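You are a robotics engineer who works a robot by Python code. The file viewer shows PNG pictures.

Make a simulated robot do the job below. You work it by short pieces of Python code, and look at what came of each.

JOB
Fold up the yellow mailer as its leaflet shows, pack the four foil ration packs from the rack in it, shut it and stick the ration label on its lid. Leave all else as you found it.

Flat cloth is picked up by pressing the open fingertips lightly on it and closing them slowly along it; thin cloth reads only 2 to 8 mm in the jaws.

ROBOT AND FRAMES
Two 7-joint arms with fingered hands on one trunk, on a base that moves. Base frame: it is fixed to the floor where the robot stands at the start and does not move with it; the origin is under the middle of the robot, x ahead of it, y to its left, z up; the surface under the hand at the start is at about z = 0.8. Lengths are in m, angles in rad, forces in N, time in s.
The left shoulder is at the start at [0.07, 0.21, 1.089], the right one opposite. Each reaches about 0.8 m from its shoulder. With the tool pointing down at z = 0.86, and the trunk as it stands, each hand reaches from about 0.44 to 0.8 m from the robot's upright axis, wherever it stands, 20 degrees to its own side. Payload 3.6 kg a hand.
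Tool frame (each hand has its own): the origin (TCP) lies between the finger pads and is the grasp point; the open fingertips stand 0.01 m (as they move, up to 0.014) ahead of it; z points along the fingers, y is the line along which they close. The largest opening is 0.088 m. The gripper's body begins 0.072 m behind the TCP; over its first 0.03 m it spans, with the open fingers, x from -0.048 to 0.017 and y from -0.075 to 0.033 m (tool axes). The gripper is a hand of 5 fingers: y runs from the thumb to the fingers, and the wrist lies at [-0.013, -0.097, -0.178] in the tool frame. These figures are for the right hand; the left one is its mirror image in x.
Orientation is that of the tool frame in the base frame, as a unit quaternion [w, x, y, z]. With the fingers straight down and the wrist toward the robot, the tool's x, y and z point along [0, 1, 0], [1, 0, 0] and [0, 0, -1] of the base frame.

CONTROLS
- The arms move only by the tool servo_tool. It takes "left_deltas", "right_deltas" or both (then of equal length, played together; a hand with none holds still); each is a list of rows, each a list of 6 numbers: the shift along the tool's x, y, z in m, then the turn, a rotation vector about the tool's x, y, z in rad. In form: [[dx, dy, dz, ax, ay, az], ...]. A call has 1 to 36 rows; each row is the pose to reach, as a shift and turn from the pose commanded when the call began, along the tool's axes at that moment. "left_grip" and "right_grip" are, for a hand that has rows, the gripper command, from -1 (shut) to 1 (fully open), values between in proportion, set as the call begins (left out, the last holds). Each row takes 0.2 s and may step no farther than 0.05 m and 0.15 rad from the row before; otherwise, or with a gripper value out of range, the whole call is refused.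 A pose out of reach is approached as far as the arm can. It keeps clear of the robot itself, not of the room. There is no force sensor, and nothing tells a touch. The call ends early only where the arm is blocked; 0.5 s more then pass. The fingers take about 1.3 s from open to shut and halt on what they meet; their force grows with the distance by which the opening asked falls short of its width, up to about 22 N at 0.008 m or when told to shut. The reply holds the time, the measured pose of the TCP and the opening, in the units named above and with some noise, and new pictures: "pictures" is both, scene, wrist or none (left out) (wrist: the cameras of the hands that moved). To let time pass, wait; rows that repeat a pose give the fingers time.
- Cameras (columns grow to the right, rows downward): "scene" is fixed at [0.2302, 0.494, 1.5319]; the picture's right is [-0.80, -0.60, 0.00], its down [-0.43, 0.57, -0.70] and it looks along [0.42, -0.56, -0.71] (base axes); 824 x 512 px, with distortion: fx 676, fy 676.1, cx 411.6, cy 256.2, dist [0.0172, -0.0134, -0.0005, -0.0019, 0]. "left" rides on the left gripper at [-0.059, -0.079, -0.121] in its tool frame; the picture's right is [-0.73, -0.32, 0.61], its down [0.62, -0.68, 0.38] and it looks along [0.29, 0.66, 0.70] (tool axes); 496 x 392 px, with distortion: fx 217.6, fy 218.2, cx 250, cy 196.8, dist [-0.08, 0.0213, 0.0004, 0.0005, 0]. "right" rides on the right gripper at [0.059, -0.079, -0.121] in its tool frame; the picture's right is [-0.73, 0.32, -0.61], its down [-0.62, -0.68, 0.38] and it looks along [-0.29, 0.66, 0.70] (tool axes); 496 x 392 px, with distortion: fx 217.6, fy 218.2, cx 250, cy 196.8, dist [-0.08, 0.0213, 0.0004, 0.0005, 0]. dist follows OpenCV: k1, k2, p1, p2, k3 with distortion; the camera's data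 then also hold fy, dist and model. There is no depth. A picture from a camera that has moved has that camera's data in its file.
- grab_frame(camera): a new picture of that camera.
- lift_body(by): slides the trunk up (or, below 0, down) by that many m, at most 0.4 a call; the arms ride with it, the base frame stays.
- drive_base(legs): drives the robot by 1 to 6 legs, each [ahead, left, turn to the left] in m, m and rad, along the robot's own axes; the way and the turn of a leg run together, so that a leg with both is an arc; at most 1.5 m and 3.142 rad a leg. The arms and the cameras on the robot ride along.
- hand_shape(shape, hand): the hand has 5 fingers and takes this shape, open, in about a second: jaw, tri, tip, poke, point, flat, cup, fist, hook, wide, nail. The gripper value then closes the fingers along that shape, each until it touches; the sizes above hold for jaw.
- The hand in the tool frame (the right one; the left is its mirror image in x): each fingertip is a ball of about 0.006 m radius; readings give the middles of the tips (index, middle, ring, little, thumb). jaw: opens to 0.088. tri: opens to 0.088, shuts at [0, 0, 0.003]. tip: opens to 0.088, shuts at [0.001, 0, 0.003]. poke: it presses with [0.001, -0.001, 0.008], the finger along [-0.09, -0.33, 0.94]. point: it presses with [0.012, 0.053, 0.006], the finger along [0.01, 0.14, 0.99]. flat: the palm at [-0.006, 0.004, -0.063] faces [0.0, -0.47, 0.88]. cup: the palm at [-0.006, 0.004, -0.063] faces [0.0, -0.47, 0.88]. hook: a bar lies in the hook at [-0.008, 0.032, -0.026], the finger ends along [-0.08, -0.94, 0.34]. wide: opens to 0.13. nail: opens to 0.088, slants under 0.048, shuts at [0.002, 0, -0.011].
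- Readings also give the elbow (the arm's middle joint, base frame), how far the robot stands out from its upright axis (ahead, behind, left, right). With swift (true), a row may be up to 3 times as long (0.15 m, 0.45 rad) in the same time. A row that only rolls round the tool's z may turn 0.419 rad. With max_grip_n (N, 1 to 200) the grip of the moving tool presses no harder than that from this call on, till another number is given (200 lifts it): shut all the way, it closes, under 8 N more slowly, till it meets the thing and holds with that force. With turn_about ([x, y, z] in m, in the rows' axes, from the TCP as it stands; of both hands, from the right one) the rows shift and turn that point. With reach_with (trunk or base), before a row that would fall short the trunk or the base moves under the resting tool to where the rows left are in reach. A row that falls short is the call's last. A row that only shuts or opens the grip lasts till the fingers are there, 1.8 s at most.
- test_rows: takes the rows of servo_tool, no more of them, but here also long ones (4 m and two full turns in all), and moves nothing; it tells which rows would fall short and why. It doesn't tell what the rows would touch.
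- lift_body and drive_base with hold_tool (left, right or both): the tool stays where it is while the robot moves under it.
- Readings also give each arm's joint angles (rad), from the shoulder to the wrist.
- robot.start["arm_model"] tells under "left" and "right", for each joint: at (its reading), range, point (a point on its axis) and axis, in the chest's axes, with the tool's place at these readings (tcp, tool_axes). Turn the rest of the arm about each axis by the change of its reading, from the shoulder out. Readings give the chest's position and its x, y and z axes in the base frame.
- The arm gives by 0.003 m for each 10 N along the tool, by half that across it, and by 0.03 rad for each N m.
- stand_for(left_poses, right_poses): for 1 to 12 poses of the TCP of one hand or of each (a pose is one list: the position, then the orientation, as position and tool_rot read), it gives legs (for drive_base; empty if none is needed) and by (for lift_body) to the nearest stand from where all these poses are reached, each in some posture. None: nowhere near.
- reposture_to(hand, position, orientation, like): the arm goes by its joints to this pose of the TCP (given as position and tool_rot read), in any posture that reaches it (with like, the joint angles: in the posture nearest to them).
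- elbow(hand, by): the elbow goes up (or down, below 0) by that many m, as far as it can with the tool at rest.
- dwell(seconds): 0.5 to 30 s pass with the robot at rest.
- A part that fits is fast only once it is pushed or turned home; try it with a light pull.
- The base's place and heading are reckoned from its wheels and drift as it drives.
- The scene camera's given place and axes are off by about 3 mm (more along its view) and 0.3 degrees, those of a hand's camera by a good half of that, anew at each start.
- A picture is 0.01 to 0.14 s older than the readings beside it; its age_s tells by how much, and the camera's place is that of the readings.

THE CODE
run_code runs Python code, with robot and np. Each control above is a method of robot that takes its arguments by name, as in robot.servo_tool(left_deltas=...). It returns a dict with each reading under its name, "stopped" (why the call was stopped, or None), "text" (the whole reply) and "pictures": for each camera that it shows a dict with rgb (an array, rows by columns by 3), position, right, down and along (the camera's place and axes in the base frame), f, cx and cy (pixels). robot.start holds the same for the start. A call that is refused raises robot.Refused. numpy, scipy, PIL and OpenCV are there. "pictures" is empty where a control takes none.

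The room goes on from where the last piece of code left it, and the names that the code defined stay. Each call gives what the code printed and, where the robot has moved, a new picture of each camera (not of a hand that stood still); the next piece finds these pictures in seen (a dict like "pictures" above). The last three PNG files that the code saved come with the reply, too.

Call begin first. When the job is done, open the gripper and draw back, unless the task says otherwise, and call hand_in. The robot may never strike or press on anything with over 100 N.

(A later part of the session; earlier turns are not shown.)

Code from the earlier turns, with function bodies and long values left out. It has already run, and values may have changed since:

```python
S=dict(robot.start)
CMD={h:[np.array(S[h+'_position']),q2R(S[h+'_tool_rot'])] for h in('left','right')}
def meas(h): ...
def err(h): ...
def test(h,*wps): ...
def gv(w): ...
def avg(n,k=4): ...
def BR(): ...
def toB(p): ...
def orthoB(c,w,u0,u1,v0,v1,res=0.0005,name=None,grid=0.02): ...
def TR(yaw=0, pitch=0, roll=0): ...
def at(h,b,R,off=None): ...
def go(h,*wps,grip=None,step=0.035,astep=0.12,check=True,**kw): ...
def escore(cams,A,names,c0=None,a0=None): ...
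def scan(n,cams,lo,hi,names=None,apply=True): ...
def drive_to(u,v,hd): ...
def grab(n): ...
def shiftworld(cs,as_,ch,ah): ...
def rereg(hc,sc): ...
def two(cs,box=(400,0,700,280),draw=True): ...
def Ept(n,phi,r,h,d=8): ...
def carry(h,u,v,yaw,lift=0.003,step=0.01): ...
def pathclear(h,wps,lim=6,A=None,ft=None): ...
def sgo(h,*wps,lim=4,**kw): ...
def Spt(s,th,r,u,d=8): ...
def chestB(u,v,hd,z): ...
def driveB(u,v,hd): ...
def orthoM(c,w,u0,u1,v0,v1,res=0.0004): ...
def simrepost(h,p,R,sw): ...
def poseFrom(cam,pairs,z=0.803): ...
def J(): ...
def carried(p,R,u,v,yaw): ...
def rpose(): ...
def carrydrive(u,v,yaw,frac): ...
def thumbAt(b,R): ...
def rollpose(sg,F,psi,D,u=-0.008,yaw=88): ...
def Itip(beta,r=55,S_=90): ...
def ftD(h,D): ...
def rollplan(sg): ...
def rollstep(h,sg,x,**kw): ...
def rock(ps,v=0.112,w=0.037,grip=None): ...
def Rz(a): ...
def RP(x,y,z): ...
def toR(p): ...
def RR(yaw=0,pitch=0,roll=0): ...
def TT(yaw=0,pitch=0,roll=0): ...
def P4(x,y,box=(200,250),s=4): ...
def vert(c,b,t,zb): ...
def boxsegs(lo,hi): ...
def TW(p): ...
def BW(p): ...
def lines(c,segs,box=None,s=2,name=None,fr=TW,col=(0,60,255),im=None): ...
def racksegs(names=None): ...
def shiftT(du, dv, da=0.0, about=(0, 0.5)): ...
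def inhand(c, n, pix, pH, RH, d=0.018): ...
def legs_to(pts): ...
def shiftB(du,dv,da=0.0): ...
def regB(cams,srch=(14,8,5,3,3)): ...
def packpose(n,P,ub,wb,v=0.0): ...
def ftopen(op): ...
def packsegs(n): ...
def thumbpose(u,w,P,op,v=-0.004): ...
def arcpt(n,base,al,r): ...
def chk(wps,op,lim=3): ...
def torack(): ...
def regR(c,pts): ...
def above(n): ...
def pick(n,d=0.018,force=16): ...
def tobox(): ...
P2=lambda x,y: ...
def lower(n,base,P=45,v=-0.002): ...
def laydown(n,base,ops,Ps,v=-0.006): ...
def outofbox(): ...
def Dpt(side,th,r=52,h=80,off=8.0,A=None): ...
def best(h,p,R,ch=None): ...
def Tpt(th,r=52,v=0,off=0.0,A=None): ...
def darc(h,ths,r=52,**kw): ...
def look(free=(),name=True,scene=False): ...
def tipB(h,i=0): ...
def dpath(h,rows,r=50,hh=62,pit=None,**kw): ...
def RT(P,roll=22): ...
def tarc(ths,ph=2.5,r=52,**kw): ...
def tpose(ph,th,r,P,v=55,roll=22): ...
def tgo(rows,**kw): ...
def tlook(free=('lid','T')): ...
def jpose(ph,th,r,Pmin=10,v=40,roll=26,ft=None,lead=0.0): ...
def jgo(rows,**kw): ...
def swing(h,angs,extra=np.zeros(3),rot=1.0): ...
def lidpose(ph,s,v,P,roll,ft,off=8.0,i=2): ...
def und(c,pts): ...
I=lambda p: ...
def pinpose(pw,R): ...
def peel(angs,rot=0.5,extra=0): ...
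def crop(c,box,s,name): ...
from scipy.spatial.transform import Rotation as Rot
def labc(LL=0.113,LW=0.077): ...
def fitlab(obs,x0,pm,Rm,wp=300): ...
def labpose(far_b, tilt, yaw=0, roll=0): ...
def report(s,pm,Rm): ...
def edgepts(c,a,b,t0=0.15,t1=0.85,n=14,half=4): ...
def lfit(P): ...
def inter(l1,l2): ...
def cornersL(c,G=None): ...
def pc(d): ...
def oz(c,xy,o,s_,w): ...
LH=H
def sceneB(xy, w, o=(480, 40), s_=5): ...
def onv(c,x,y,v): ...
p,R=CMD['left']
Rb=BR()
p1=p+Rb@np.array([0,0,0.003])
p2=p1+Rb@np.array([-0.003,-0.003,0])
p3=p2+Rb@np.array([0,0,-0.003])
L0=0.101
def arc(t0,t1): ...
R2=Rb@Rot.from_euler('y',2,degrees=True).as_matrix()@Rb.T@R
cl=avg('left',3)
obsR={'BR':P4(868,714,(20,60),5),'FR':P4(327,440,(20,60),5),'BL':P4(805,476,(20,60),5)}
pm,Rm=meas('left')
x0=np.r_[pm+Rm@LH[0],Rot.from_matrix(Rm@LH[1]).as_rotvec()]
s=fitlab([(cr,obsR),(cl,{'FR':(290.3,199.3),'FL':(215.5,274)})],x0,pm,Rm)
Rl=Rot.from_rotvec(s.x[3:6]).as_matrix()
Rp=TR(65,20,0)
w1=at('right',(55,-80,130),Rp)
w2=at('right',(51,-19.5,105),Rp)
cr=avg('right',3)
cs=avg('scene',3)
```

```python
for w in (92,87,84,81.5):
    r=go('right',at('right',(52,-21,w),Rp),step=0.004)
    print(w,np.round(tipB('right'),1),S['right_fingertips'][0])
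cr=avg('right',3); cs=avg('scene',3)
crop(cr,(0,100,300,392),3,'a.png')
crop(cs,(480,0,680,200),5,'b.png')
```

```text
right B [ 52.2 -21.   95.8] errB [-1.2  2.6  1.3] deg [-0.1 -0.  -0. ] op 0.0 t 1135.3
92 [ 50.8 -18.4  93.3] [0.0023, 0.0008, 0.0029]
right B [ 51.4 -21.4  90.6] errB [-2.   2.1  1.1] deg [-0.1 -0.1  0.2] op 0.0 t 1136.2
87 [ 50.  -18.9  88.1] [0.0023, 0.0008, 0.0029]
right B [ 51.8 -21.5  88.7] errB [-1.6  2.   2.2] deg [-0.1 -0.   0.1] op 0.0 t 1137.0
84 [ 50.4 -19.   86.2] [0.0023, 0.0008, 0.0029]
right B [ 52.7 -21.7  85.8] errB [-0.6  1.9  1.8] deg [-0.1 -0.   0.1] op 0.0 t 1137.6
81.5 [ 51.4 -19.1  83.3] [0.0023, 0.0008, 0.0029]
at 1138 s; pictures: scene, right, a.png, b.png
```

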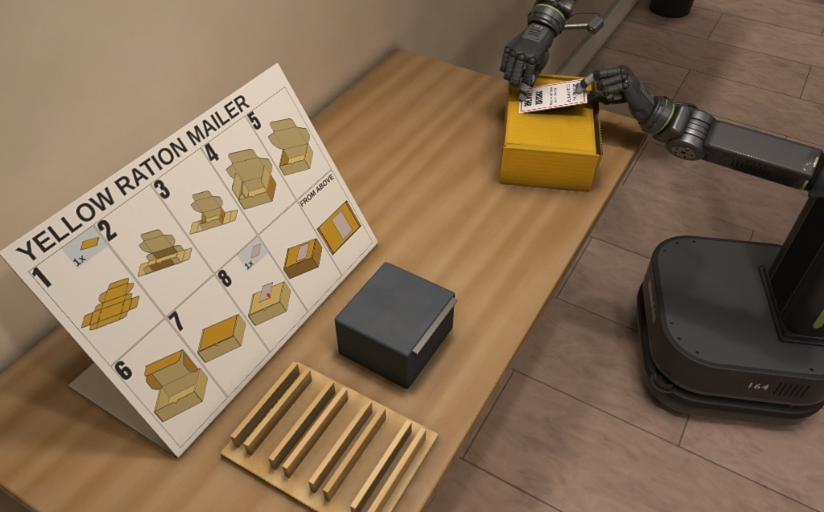

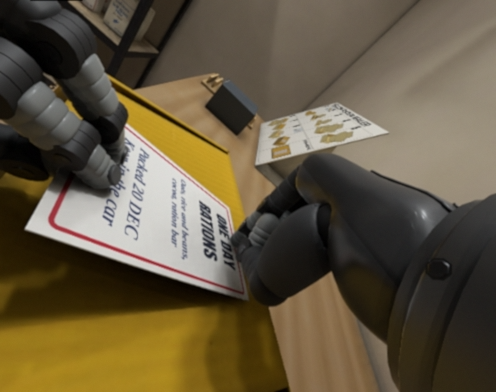

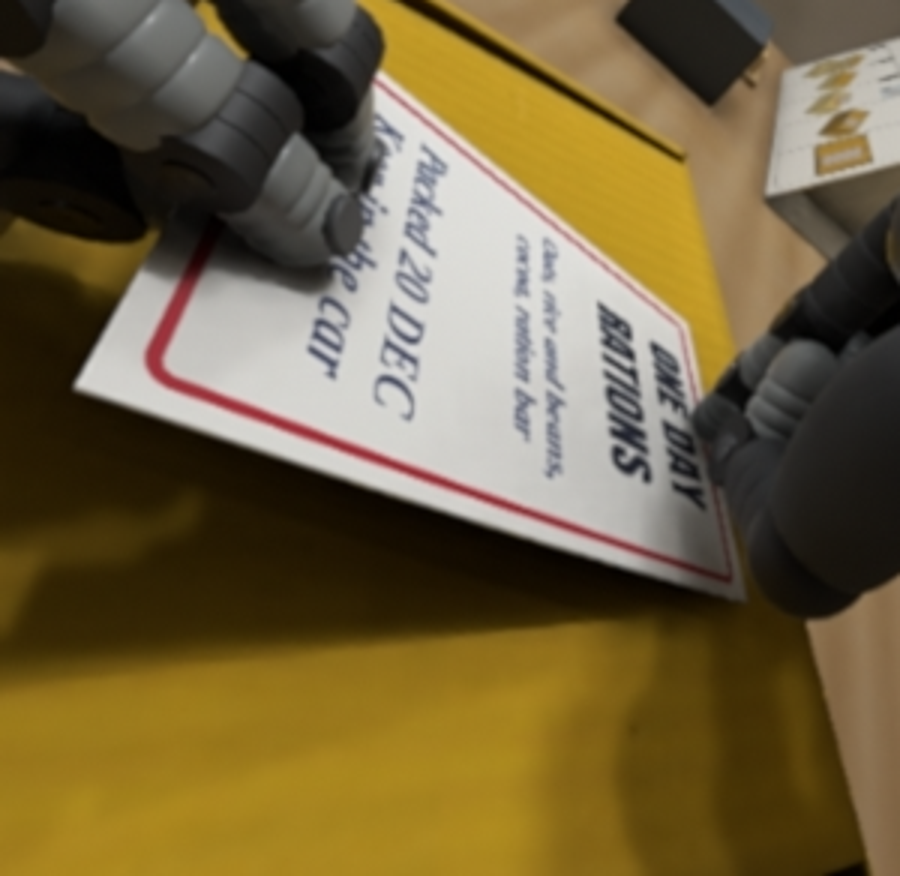

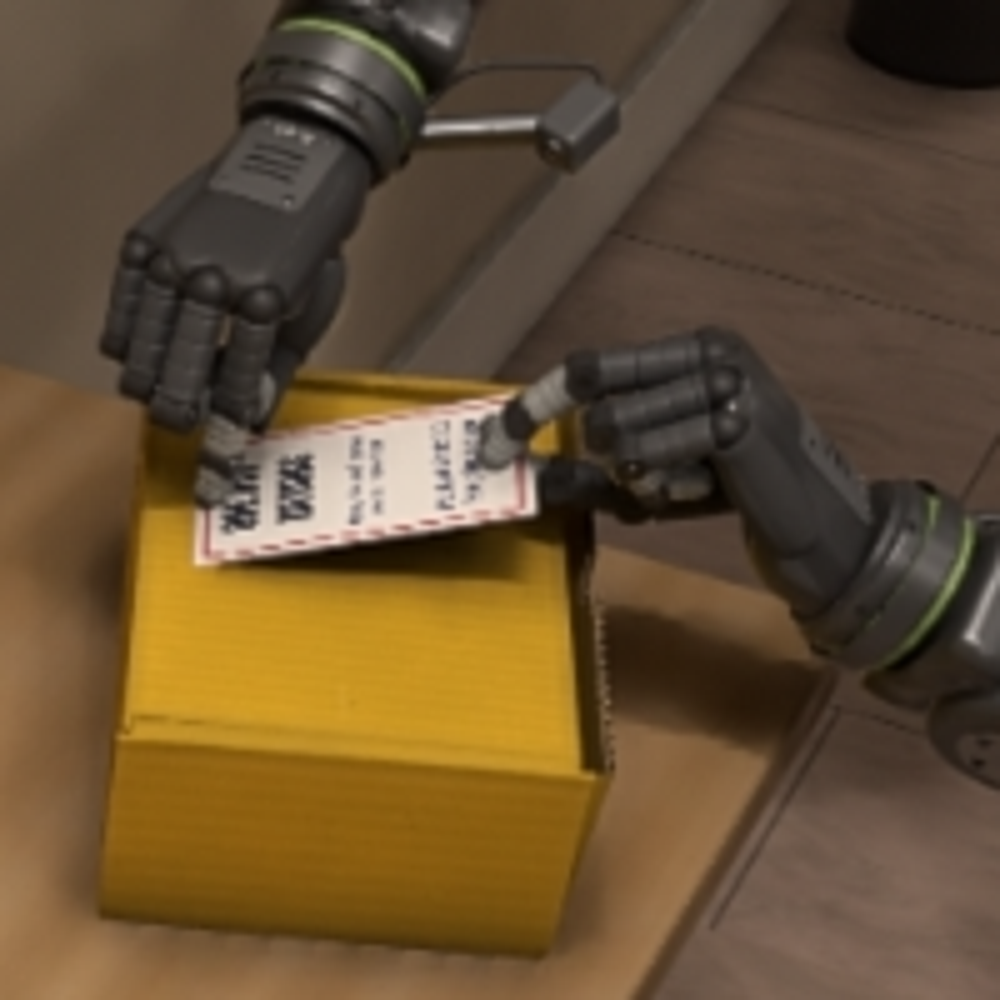

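```python
for w in (80,78.5):
    r=go('right',at('right',(51,-21,w),Rp),step=0.004)
    print(w,np.round(tipB('right'),1),S['right_fingertips'][0])
cr=avg('right',3); cs=avg('scene',3)
crop(cr,(0,100,300,392),3,'a.png')
crop(cs,(480,0,680,200),5,'b.png')
```

```text
right B [ 52.6 -21.4  85.8] errB [0.3 2.1 3.3] deg [ 0.2 -0.  -0. ] op 0.0 t 1138.4
80 [ 51.3 -18.9  83.4] [0.0023, 0.0008, 0.0029]
right B [ 52.5 -21.5  85.6] errB [0.1 2.1 4.6] deg [ 0.2 -0.  -0. ] op 0.0 t 1139.2
78.5 [ 51.1 -18.9  83.2] [0.0023, 0.0008, 0.0029]
at 1139 s; pictures: scene, a.png, b.png
```

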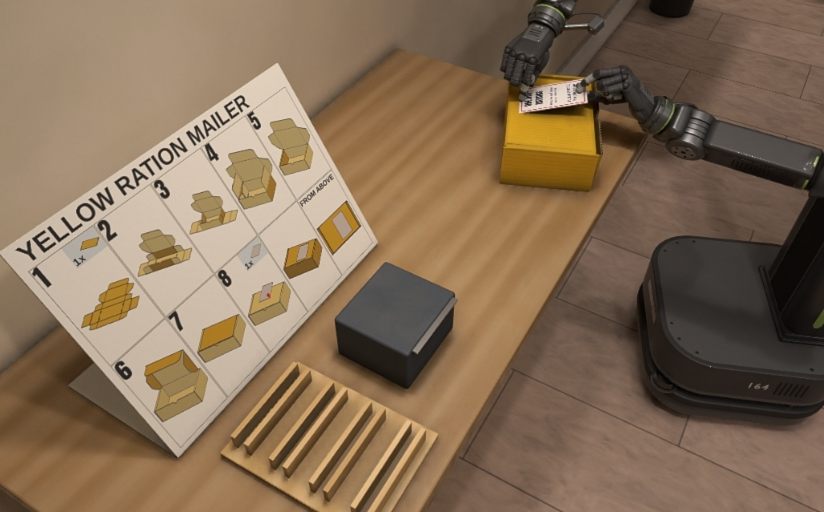

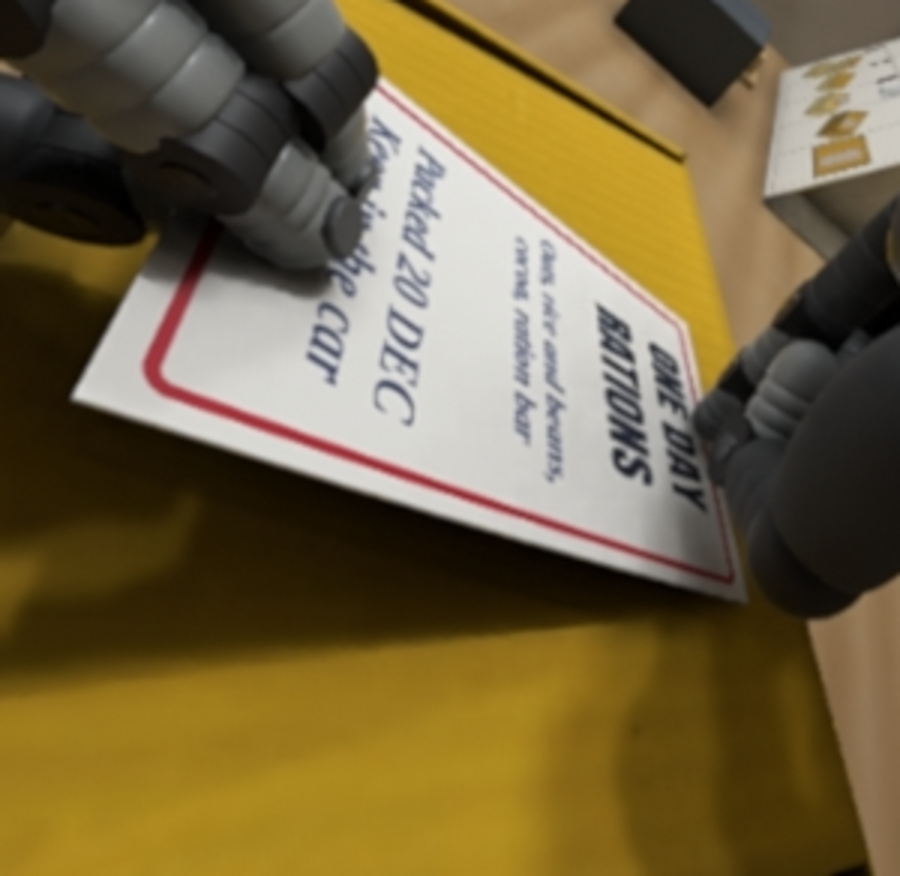

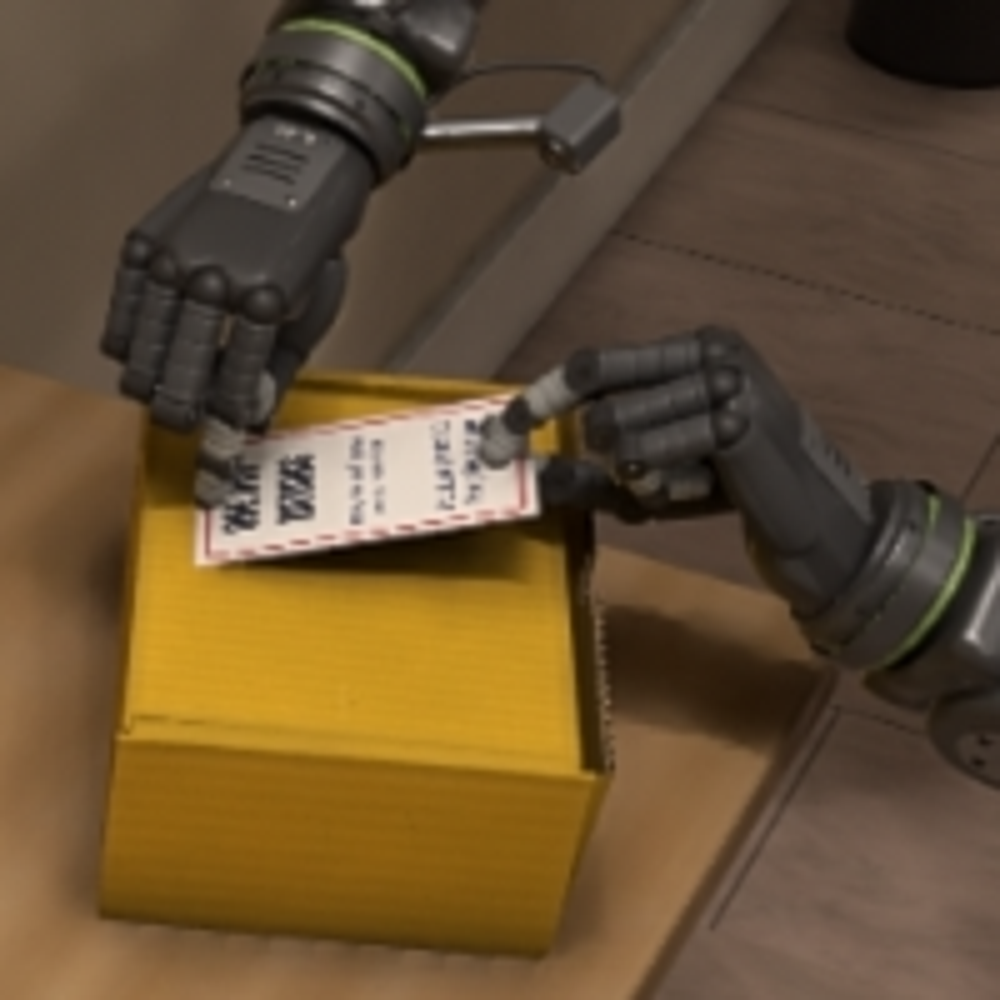

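```python
p,R=CMD['left']
p1=p+np.array([0,0,0.003])
r=go('left',(p1,R),(p1,R),(p1,R),grip=gv(0.011),step=0.0015)
print(S['left_opening'],S['left_fingertips'],err('right'))
cr=avg('right',3); cs=avg('scene',3)
crop(cr,(0,100,300,392),3,'a.png')
crop(cs,(480,0,680,200),5,'b.png')
```

```text
left B [-45.9 -24.7 109.8] errB [-0.3  1.3 -0.7] deg [-0.1 -0.2 -0.2] op 0.0165 t 1140.6
0.0165 [[-0.0064, 0.0108, 0.0032], [0.0068, 0.011, 0.0029], [0.021, -0.0061, -0.0488], [0.0299, -0.0071, -0.0538], [0.0002, -0.0162, 0.0024]] (array([-0.001 ,  0.0023,  0.0043]), array([0.1662, 0.0851, 0.1159]))
at 1141 s; pictures: scene, left, a.png, b.png
```

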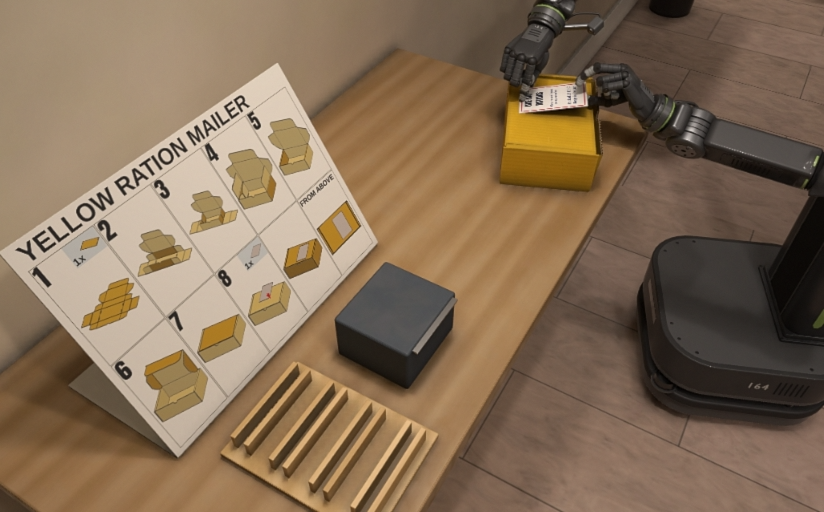

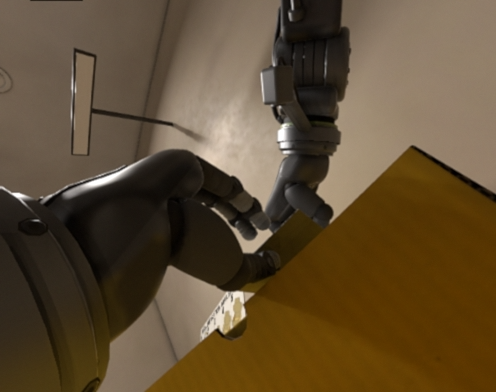

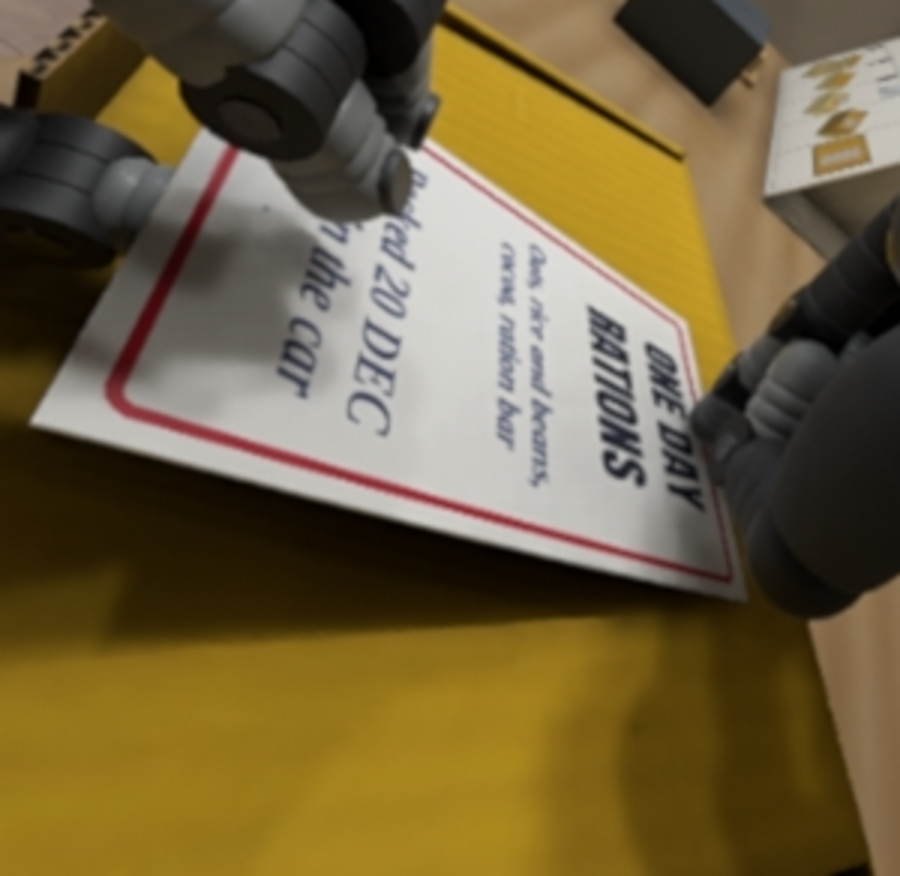

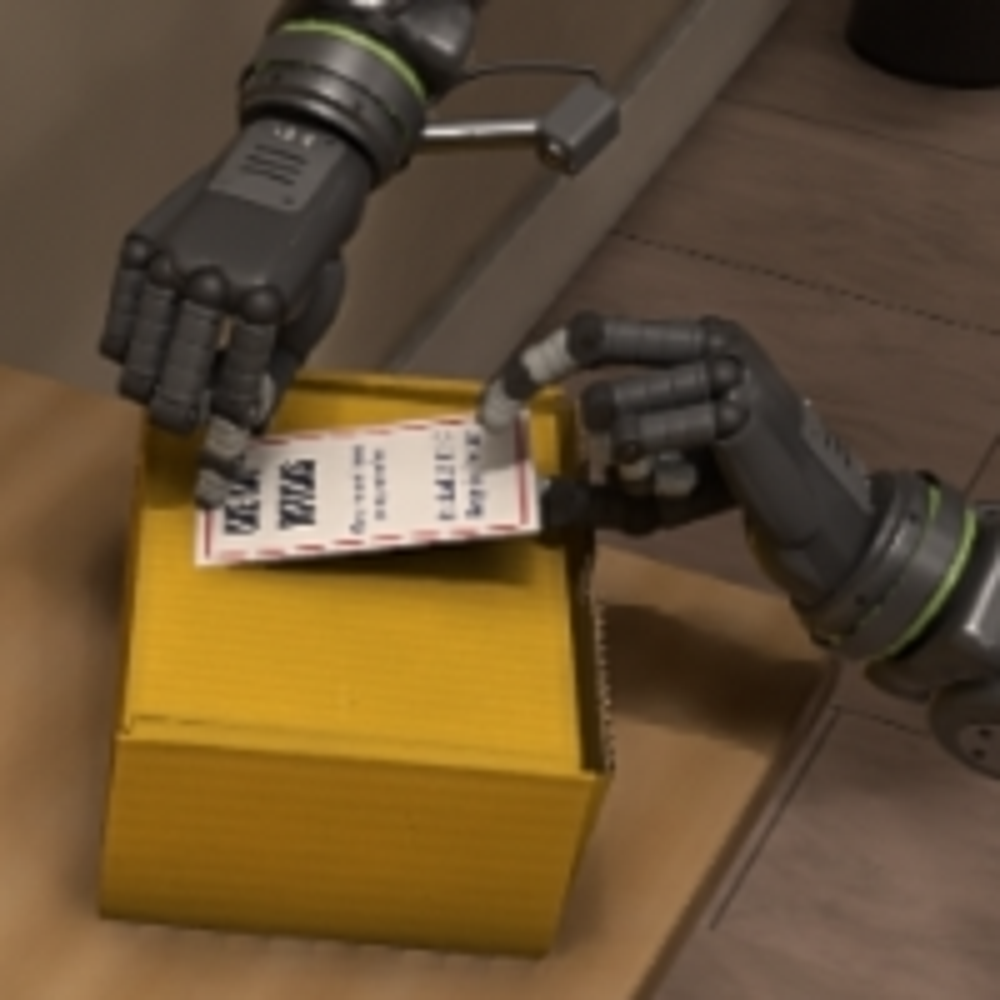

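```python
p,R=CMD['left']
r=go('left',(p+Rb@np.array([-0.012,0,0.002]),R),(p+Rb@np.array([-0.028,0,0.003]),R),step=0.003)
print(S['left_opening'],S['left_fingertips'],err('right'))
cr=avg('right',3); cs=avg('scene',3)
crop(cr,(0,100,300,392),3,'a.png')
crop(cs,(480,0,680,200),5,'b.png')
```

```text
left B [-74.3 -23.4 113.5] errB [-0.7  2.6 -0. ] deg [-0.1 -0.3 -0.3] op 0.012 t 1143.4
0.012 [[-0.0078, 0.0111, 0.0028], [0.0068, 0.011, 0.0029], [0.0211, -0.0061, -0.0458], [0.0311, -0.0069, -0.0527], [-0.0002, -0.0119, 0.0025]] (array([-0.0021,  0.0025,  0.0041]), array([0.0534, 0.0818, 0.1165]))
at 1143 s; pictures: scene, left, a.png, b.png
```

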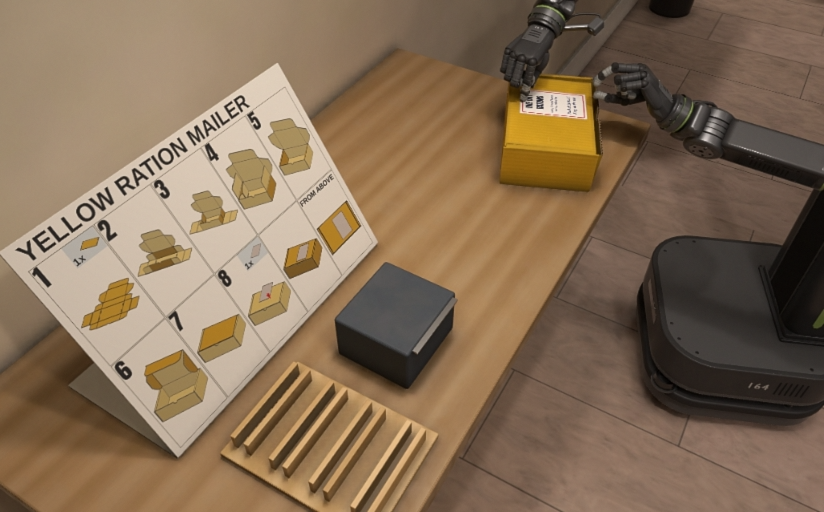

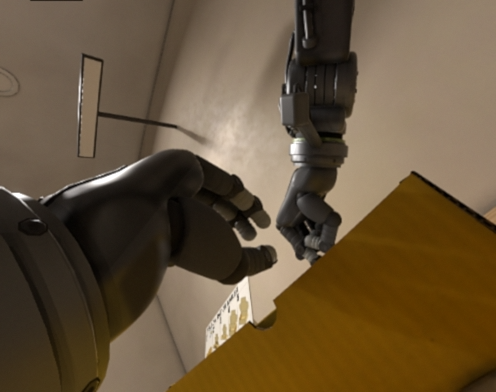

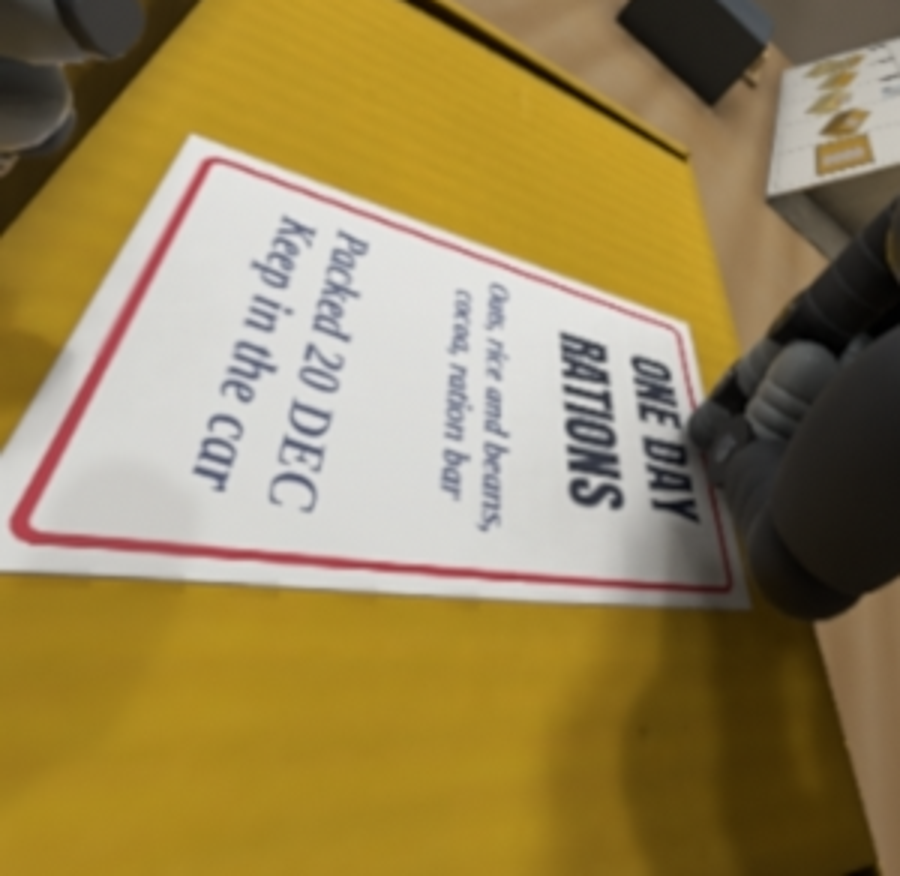

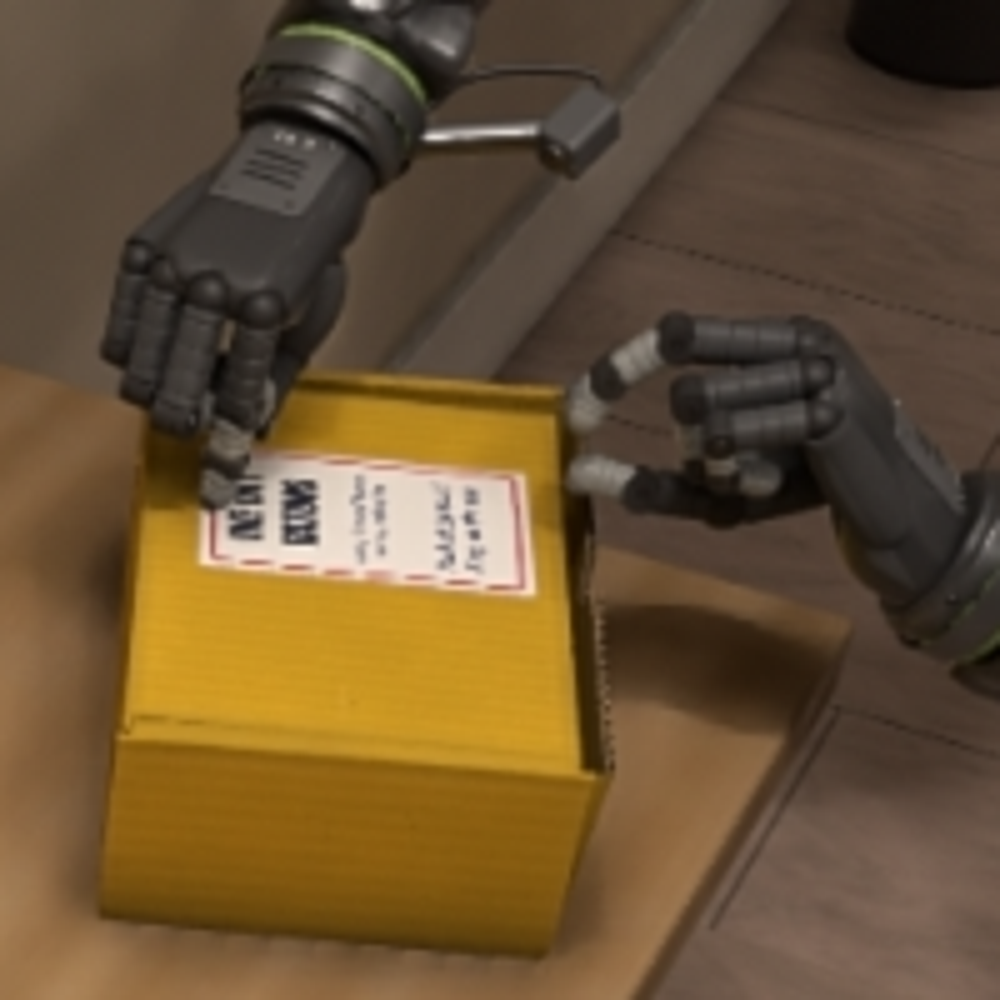

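```python
p,R=CMD['left']
r=go('left',(p+Rb@np.array([-0.02,0.0,0.02]),R),(p+Rb@np.array([-0.05,0.06,0.08]),R),step=0.015)
r=go('right',at('right',(51,-21,90),Rp),at('right',(30,-30,135),Rp),step=0.008)
cr=avg('right',3); cs=avg('scene',3)
crop(cr,(0,60,330,392),3,'a.png')
orthoB(cr,0.0745,-0.1,0.1,-0.135,0.135,res=0.00025,name='b.png')
crop(cs,(480,0,680,200),5,'c.png')
```

```text
left B [-122.3   35.5  193. ] errB [ 1.4  1.5 -0.5] deg [-0.1 -0.1 -0.2] op 0.012 t 1145.6
right B [ 30.6 -27.5 139.6] errB [-1.   2.8  2.2] deg [-0.1 -0.   0.1] op 0.0 t 1147.9
at 1148 s; pictures: scene, right, left, a.png, b.png, c.png
```

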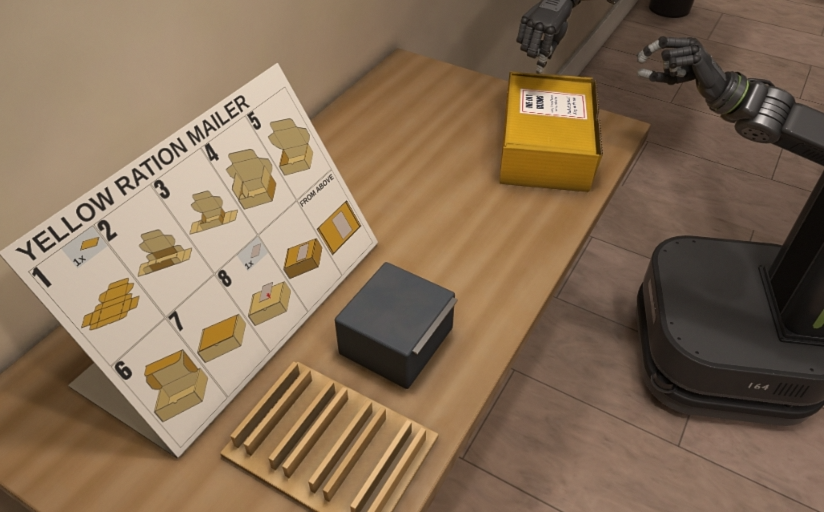

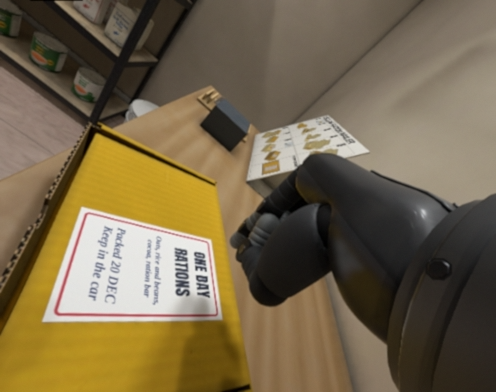

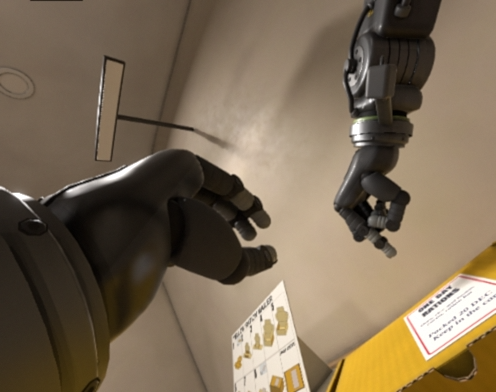

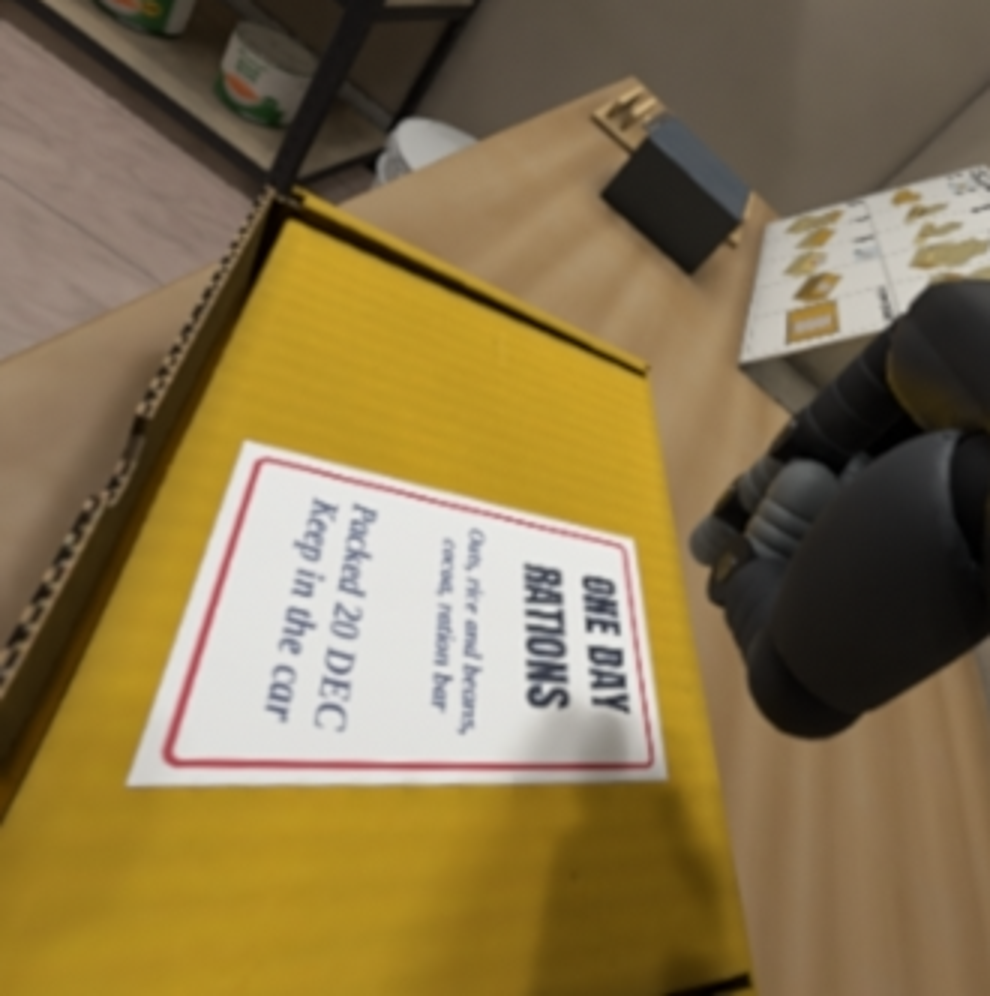

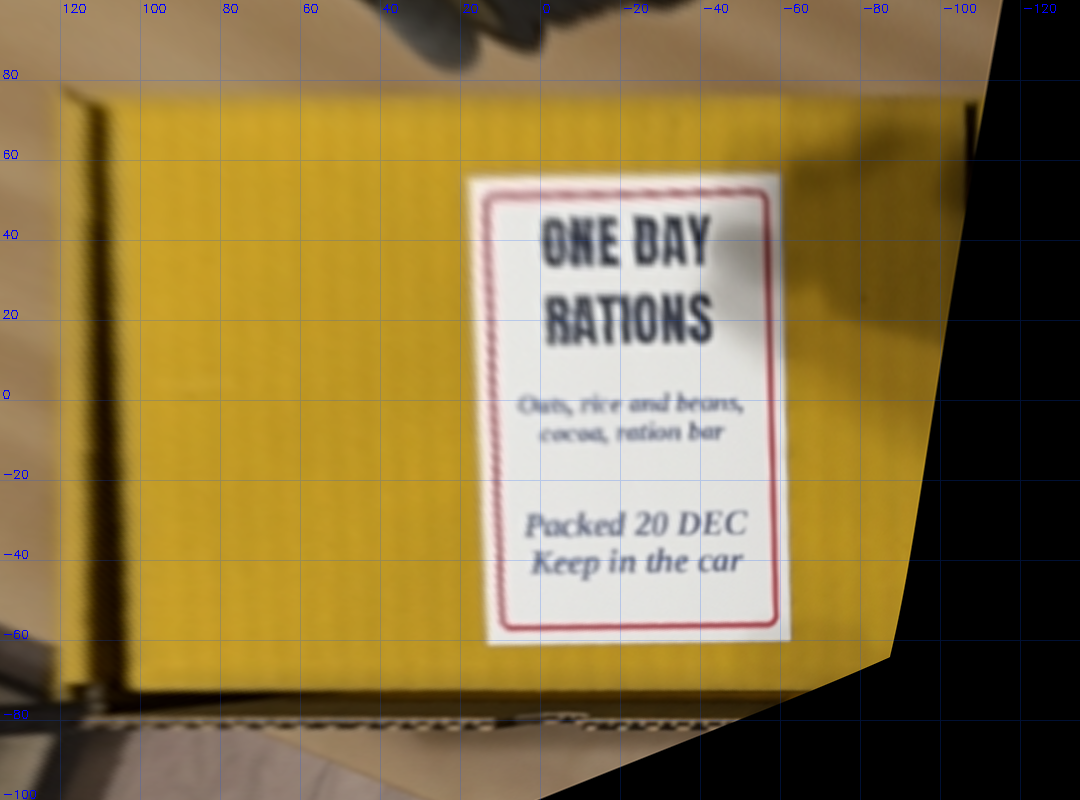

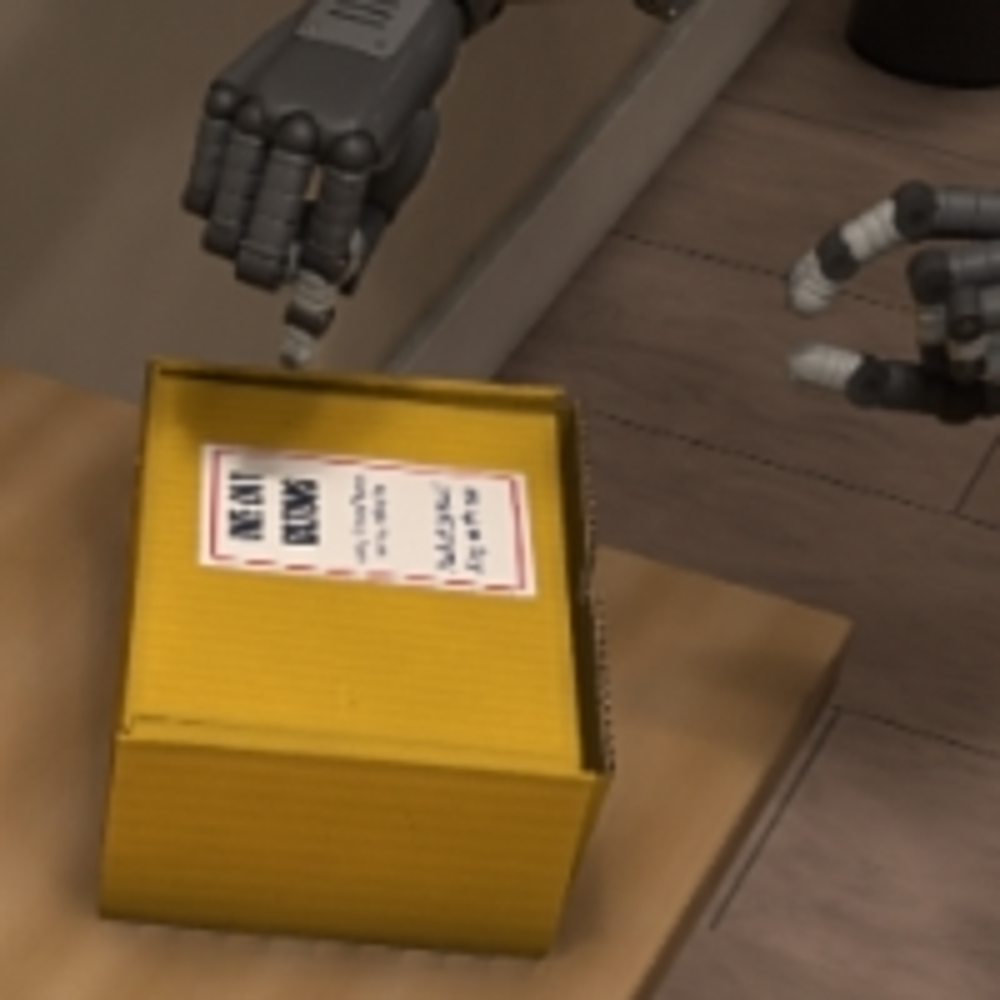

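```python
def wc(u): return 82.7-(51-u)*0.047
Rp=TR(55,20,0)
def press(u,v,depth=5.5,hold=3):
    up=at('right',(u+1,v-2,wc(u)+9),Rp); dn=at('right',(u+1,v-2,wc(u)-depth),Rp)
    go('right',up,step=0.015,quiet=True)
    go('right',*([dn]*hold),step=0.004,quiet=True)
    t=tipB('right'); e=err('right')[0]
    print((u,v),'tip',np.round(t,1),'err z',round(1000*e[2],1),S['right_fingertips'][0],S['time'])
    go('right',up,step=0.008,quiet=True)
press(0,-21)
```

```text
(0, -21) tip [  0.1 -22.3  81.1] err z 6.3 [0.0012, -0.0002, 0.0018] 1151.0
at 1152 s; pictures: scene, right
```

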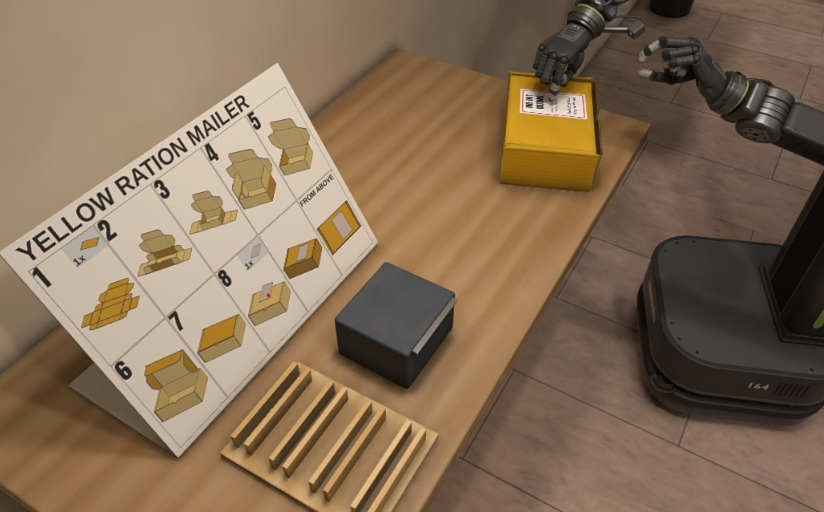

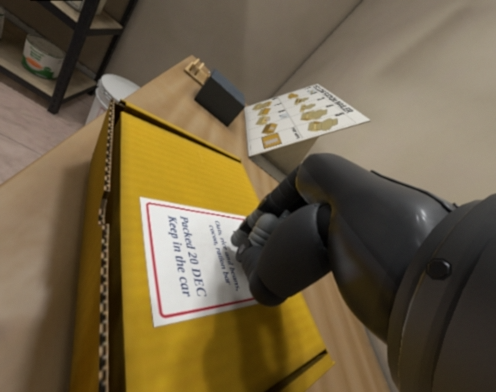

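```python
p,R=CMD['left']
go('left',(p+Rb@np.array([0.0,0.07,0.01]),R),step=0.025)
for (u,v) in [(18,-21),(45,-21),(45,6),(18,6),(0,5),(-20,4),(-47,3)]:
    press(u,v,hold=2)
```

```text
left B [-123.3  104.2  203.4] errB [ 0.3  0.2 -0.1] deg [-0.1 -0.2 -0.2] op 0.012 t 1153.2
(18, -21) tip [ 18.5 -21.3  82.2] err z 6.5 [0.0023, 0.0015, 0.0029] 1155.2
(45, -21) tip [ 44.9 -19.5  81.5] err z 5.7 [0.0019, 0.0004, 0.0031] 1158.4
(45, 6) tip [45.8  8.7 82.1] err z 5.0 [0.0021, -0.0002, 0.0027] 1161.8
(18, 6) tip [18.9  7.1 81.6] err z 5.9 [0.002, 0.0016, 0.0029] 1164.5
(0, 5) tip [-0.6  3.5 81.1] err z 6.2 [0.002, 0.0016, 0.0029] 1167.4
(-20, 4) tip [-21.4   4.   81.6] err z 6.9 [0.002, 0.0002, 0.0019] 1170.7
(-47, 3) tip [-47.4   2.   80.2] err z 7.2 [0.0015, 0.0022, 0.0026] 1173.8
at 1175 s; pictures: scene, right, left
```

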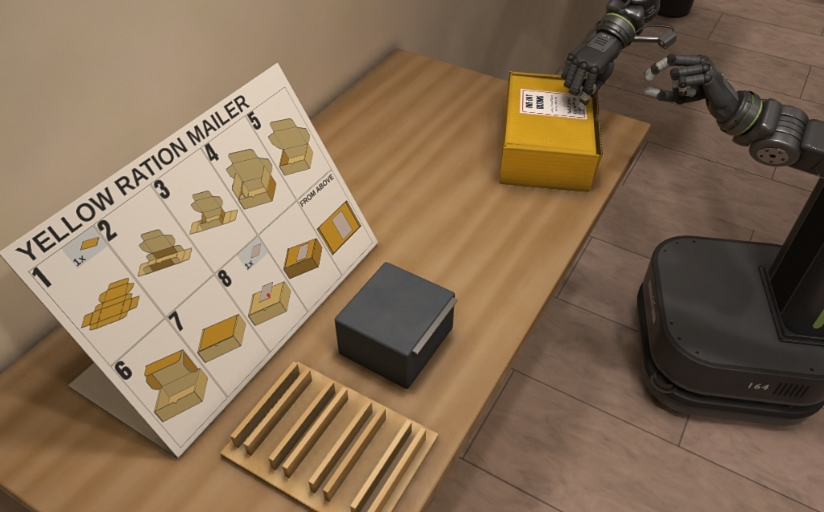

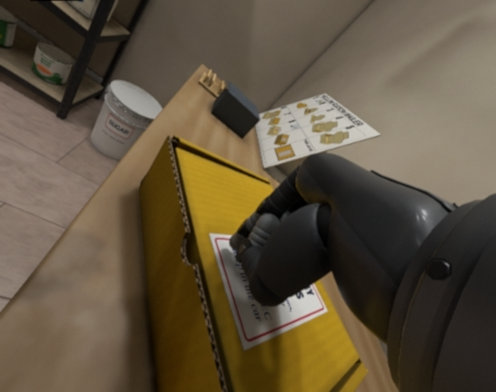

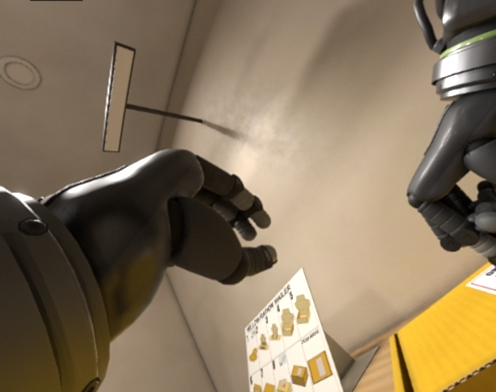

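```python
for (u,v) in [(-47,-23),(-20,-22),(-47,-50),(-20,-50),(0,-49),(18,-49),(45,-48)]:
    press(u,v,hold=2)
r=go('right',at('right',(30,-30,135),TR(65,20,0)),step=0.015)
cr=avg('right',3); cs=avg('scene',3)
orthoB(cr,0.0745,-0.1,0.1,-0.135,0.135,res=0.00025,name='b.png')
crop(cs,(480,0,680,200),5,'c.png')
```

```text
(-47, -23) tip [-49.2 -24.3  81.2] err z 8.8 [0.002, -0.0002, 0.0019] 1177.3
(-20, -22) tip [-20.4 -22.   79.6] err z 6.3 [0.0013, 0.0001, 0.0026] 1180.8
(-47, -50) tip [-47.  -47.3  78.3] err z 6.0 [0.002, 0.0011, 0.0034] 1184.3
(-20, -50) tip [-21.6 -49.6  79.5] err z 6.3 [0.0026, 0.001, 0.0032] 1187.3
(0, -49) tip [ -1.2 -48.9  81.3] err z 6.7 [0.0025, 0.0008, 0.0029] 1190.3
(18, -49) tip [ 16.4 -49.2  81.5] err z 6.5 [0.0024, 0.0002, 0.0028] 1193.7
(45, -48) tip [ 43.2 -49.1  82.3] err z 6.4 [0.002, -0.0023, 0.0018] 1197.3
right B [ 28.2 -28.6 138.7] errB [-3.7  1.9  1.9] deg [0.1 0.1 0.1] op 0.0 t 1199.7
at 1200 s; pictures: scene, right, b.png, c.png
```

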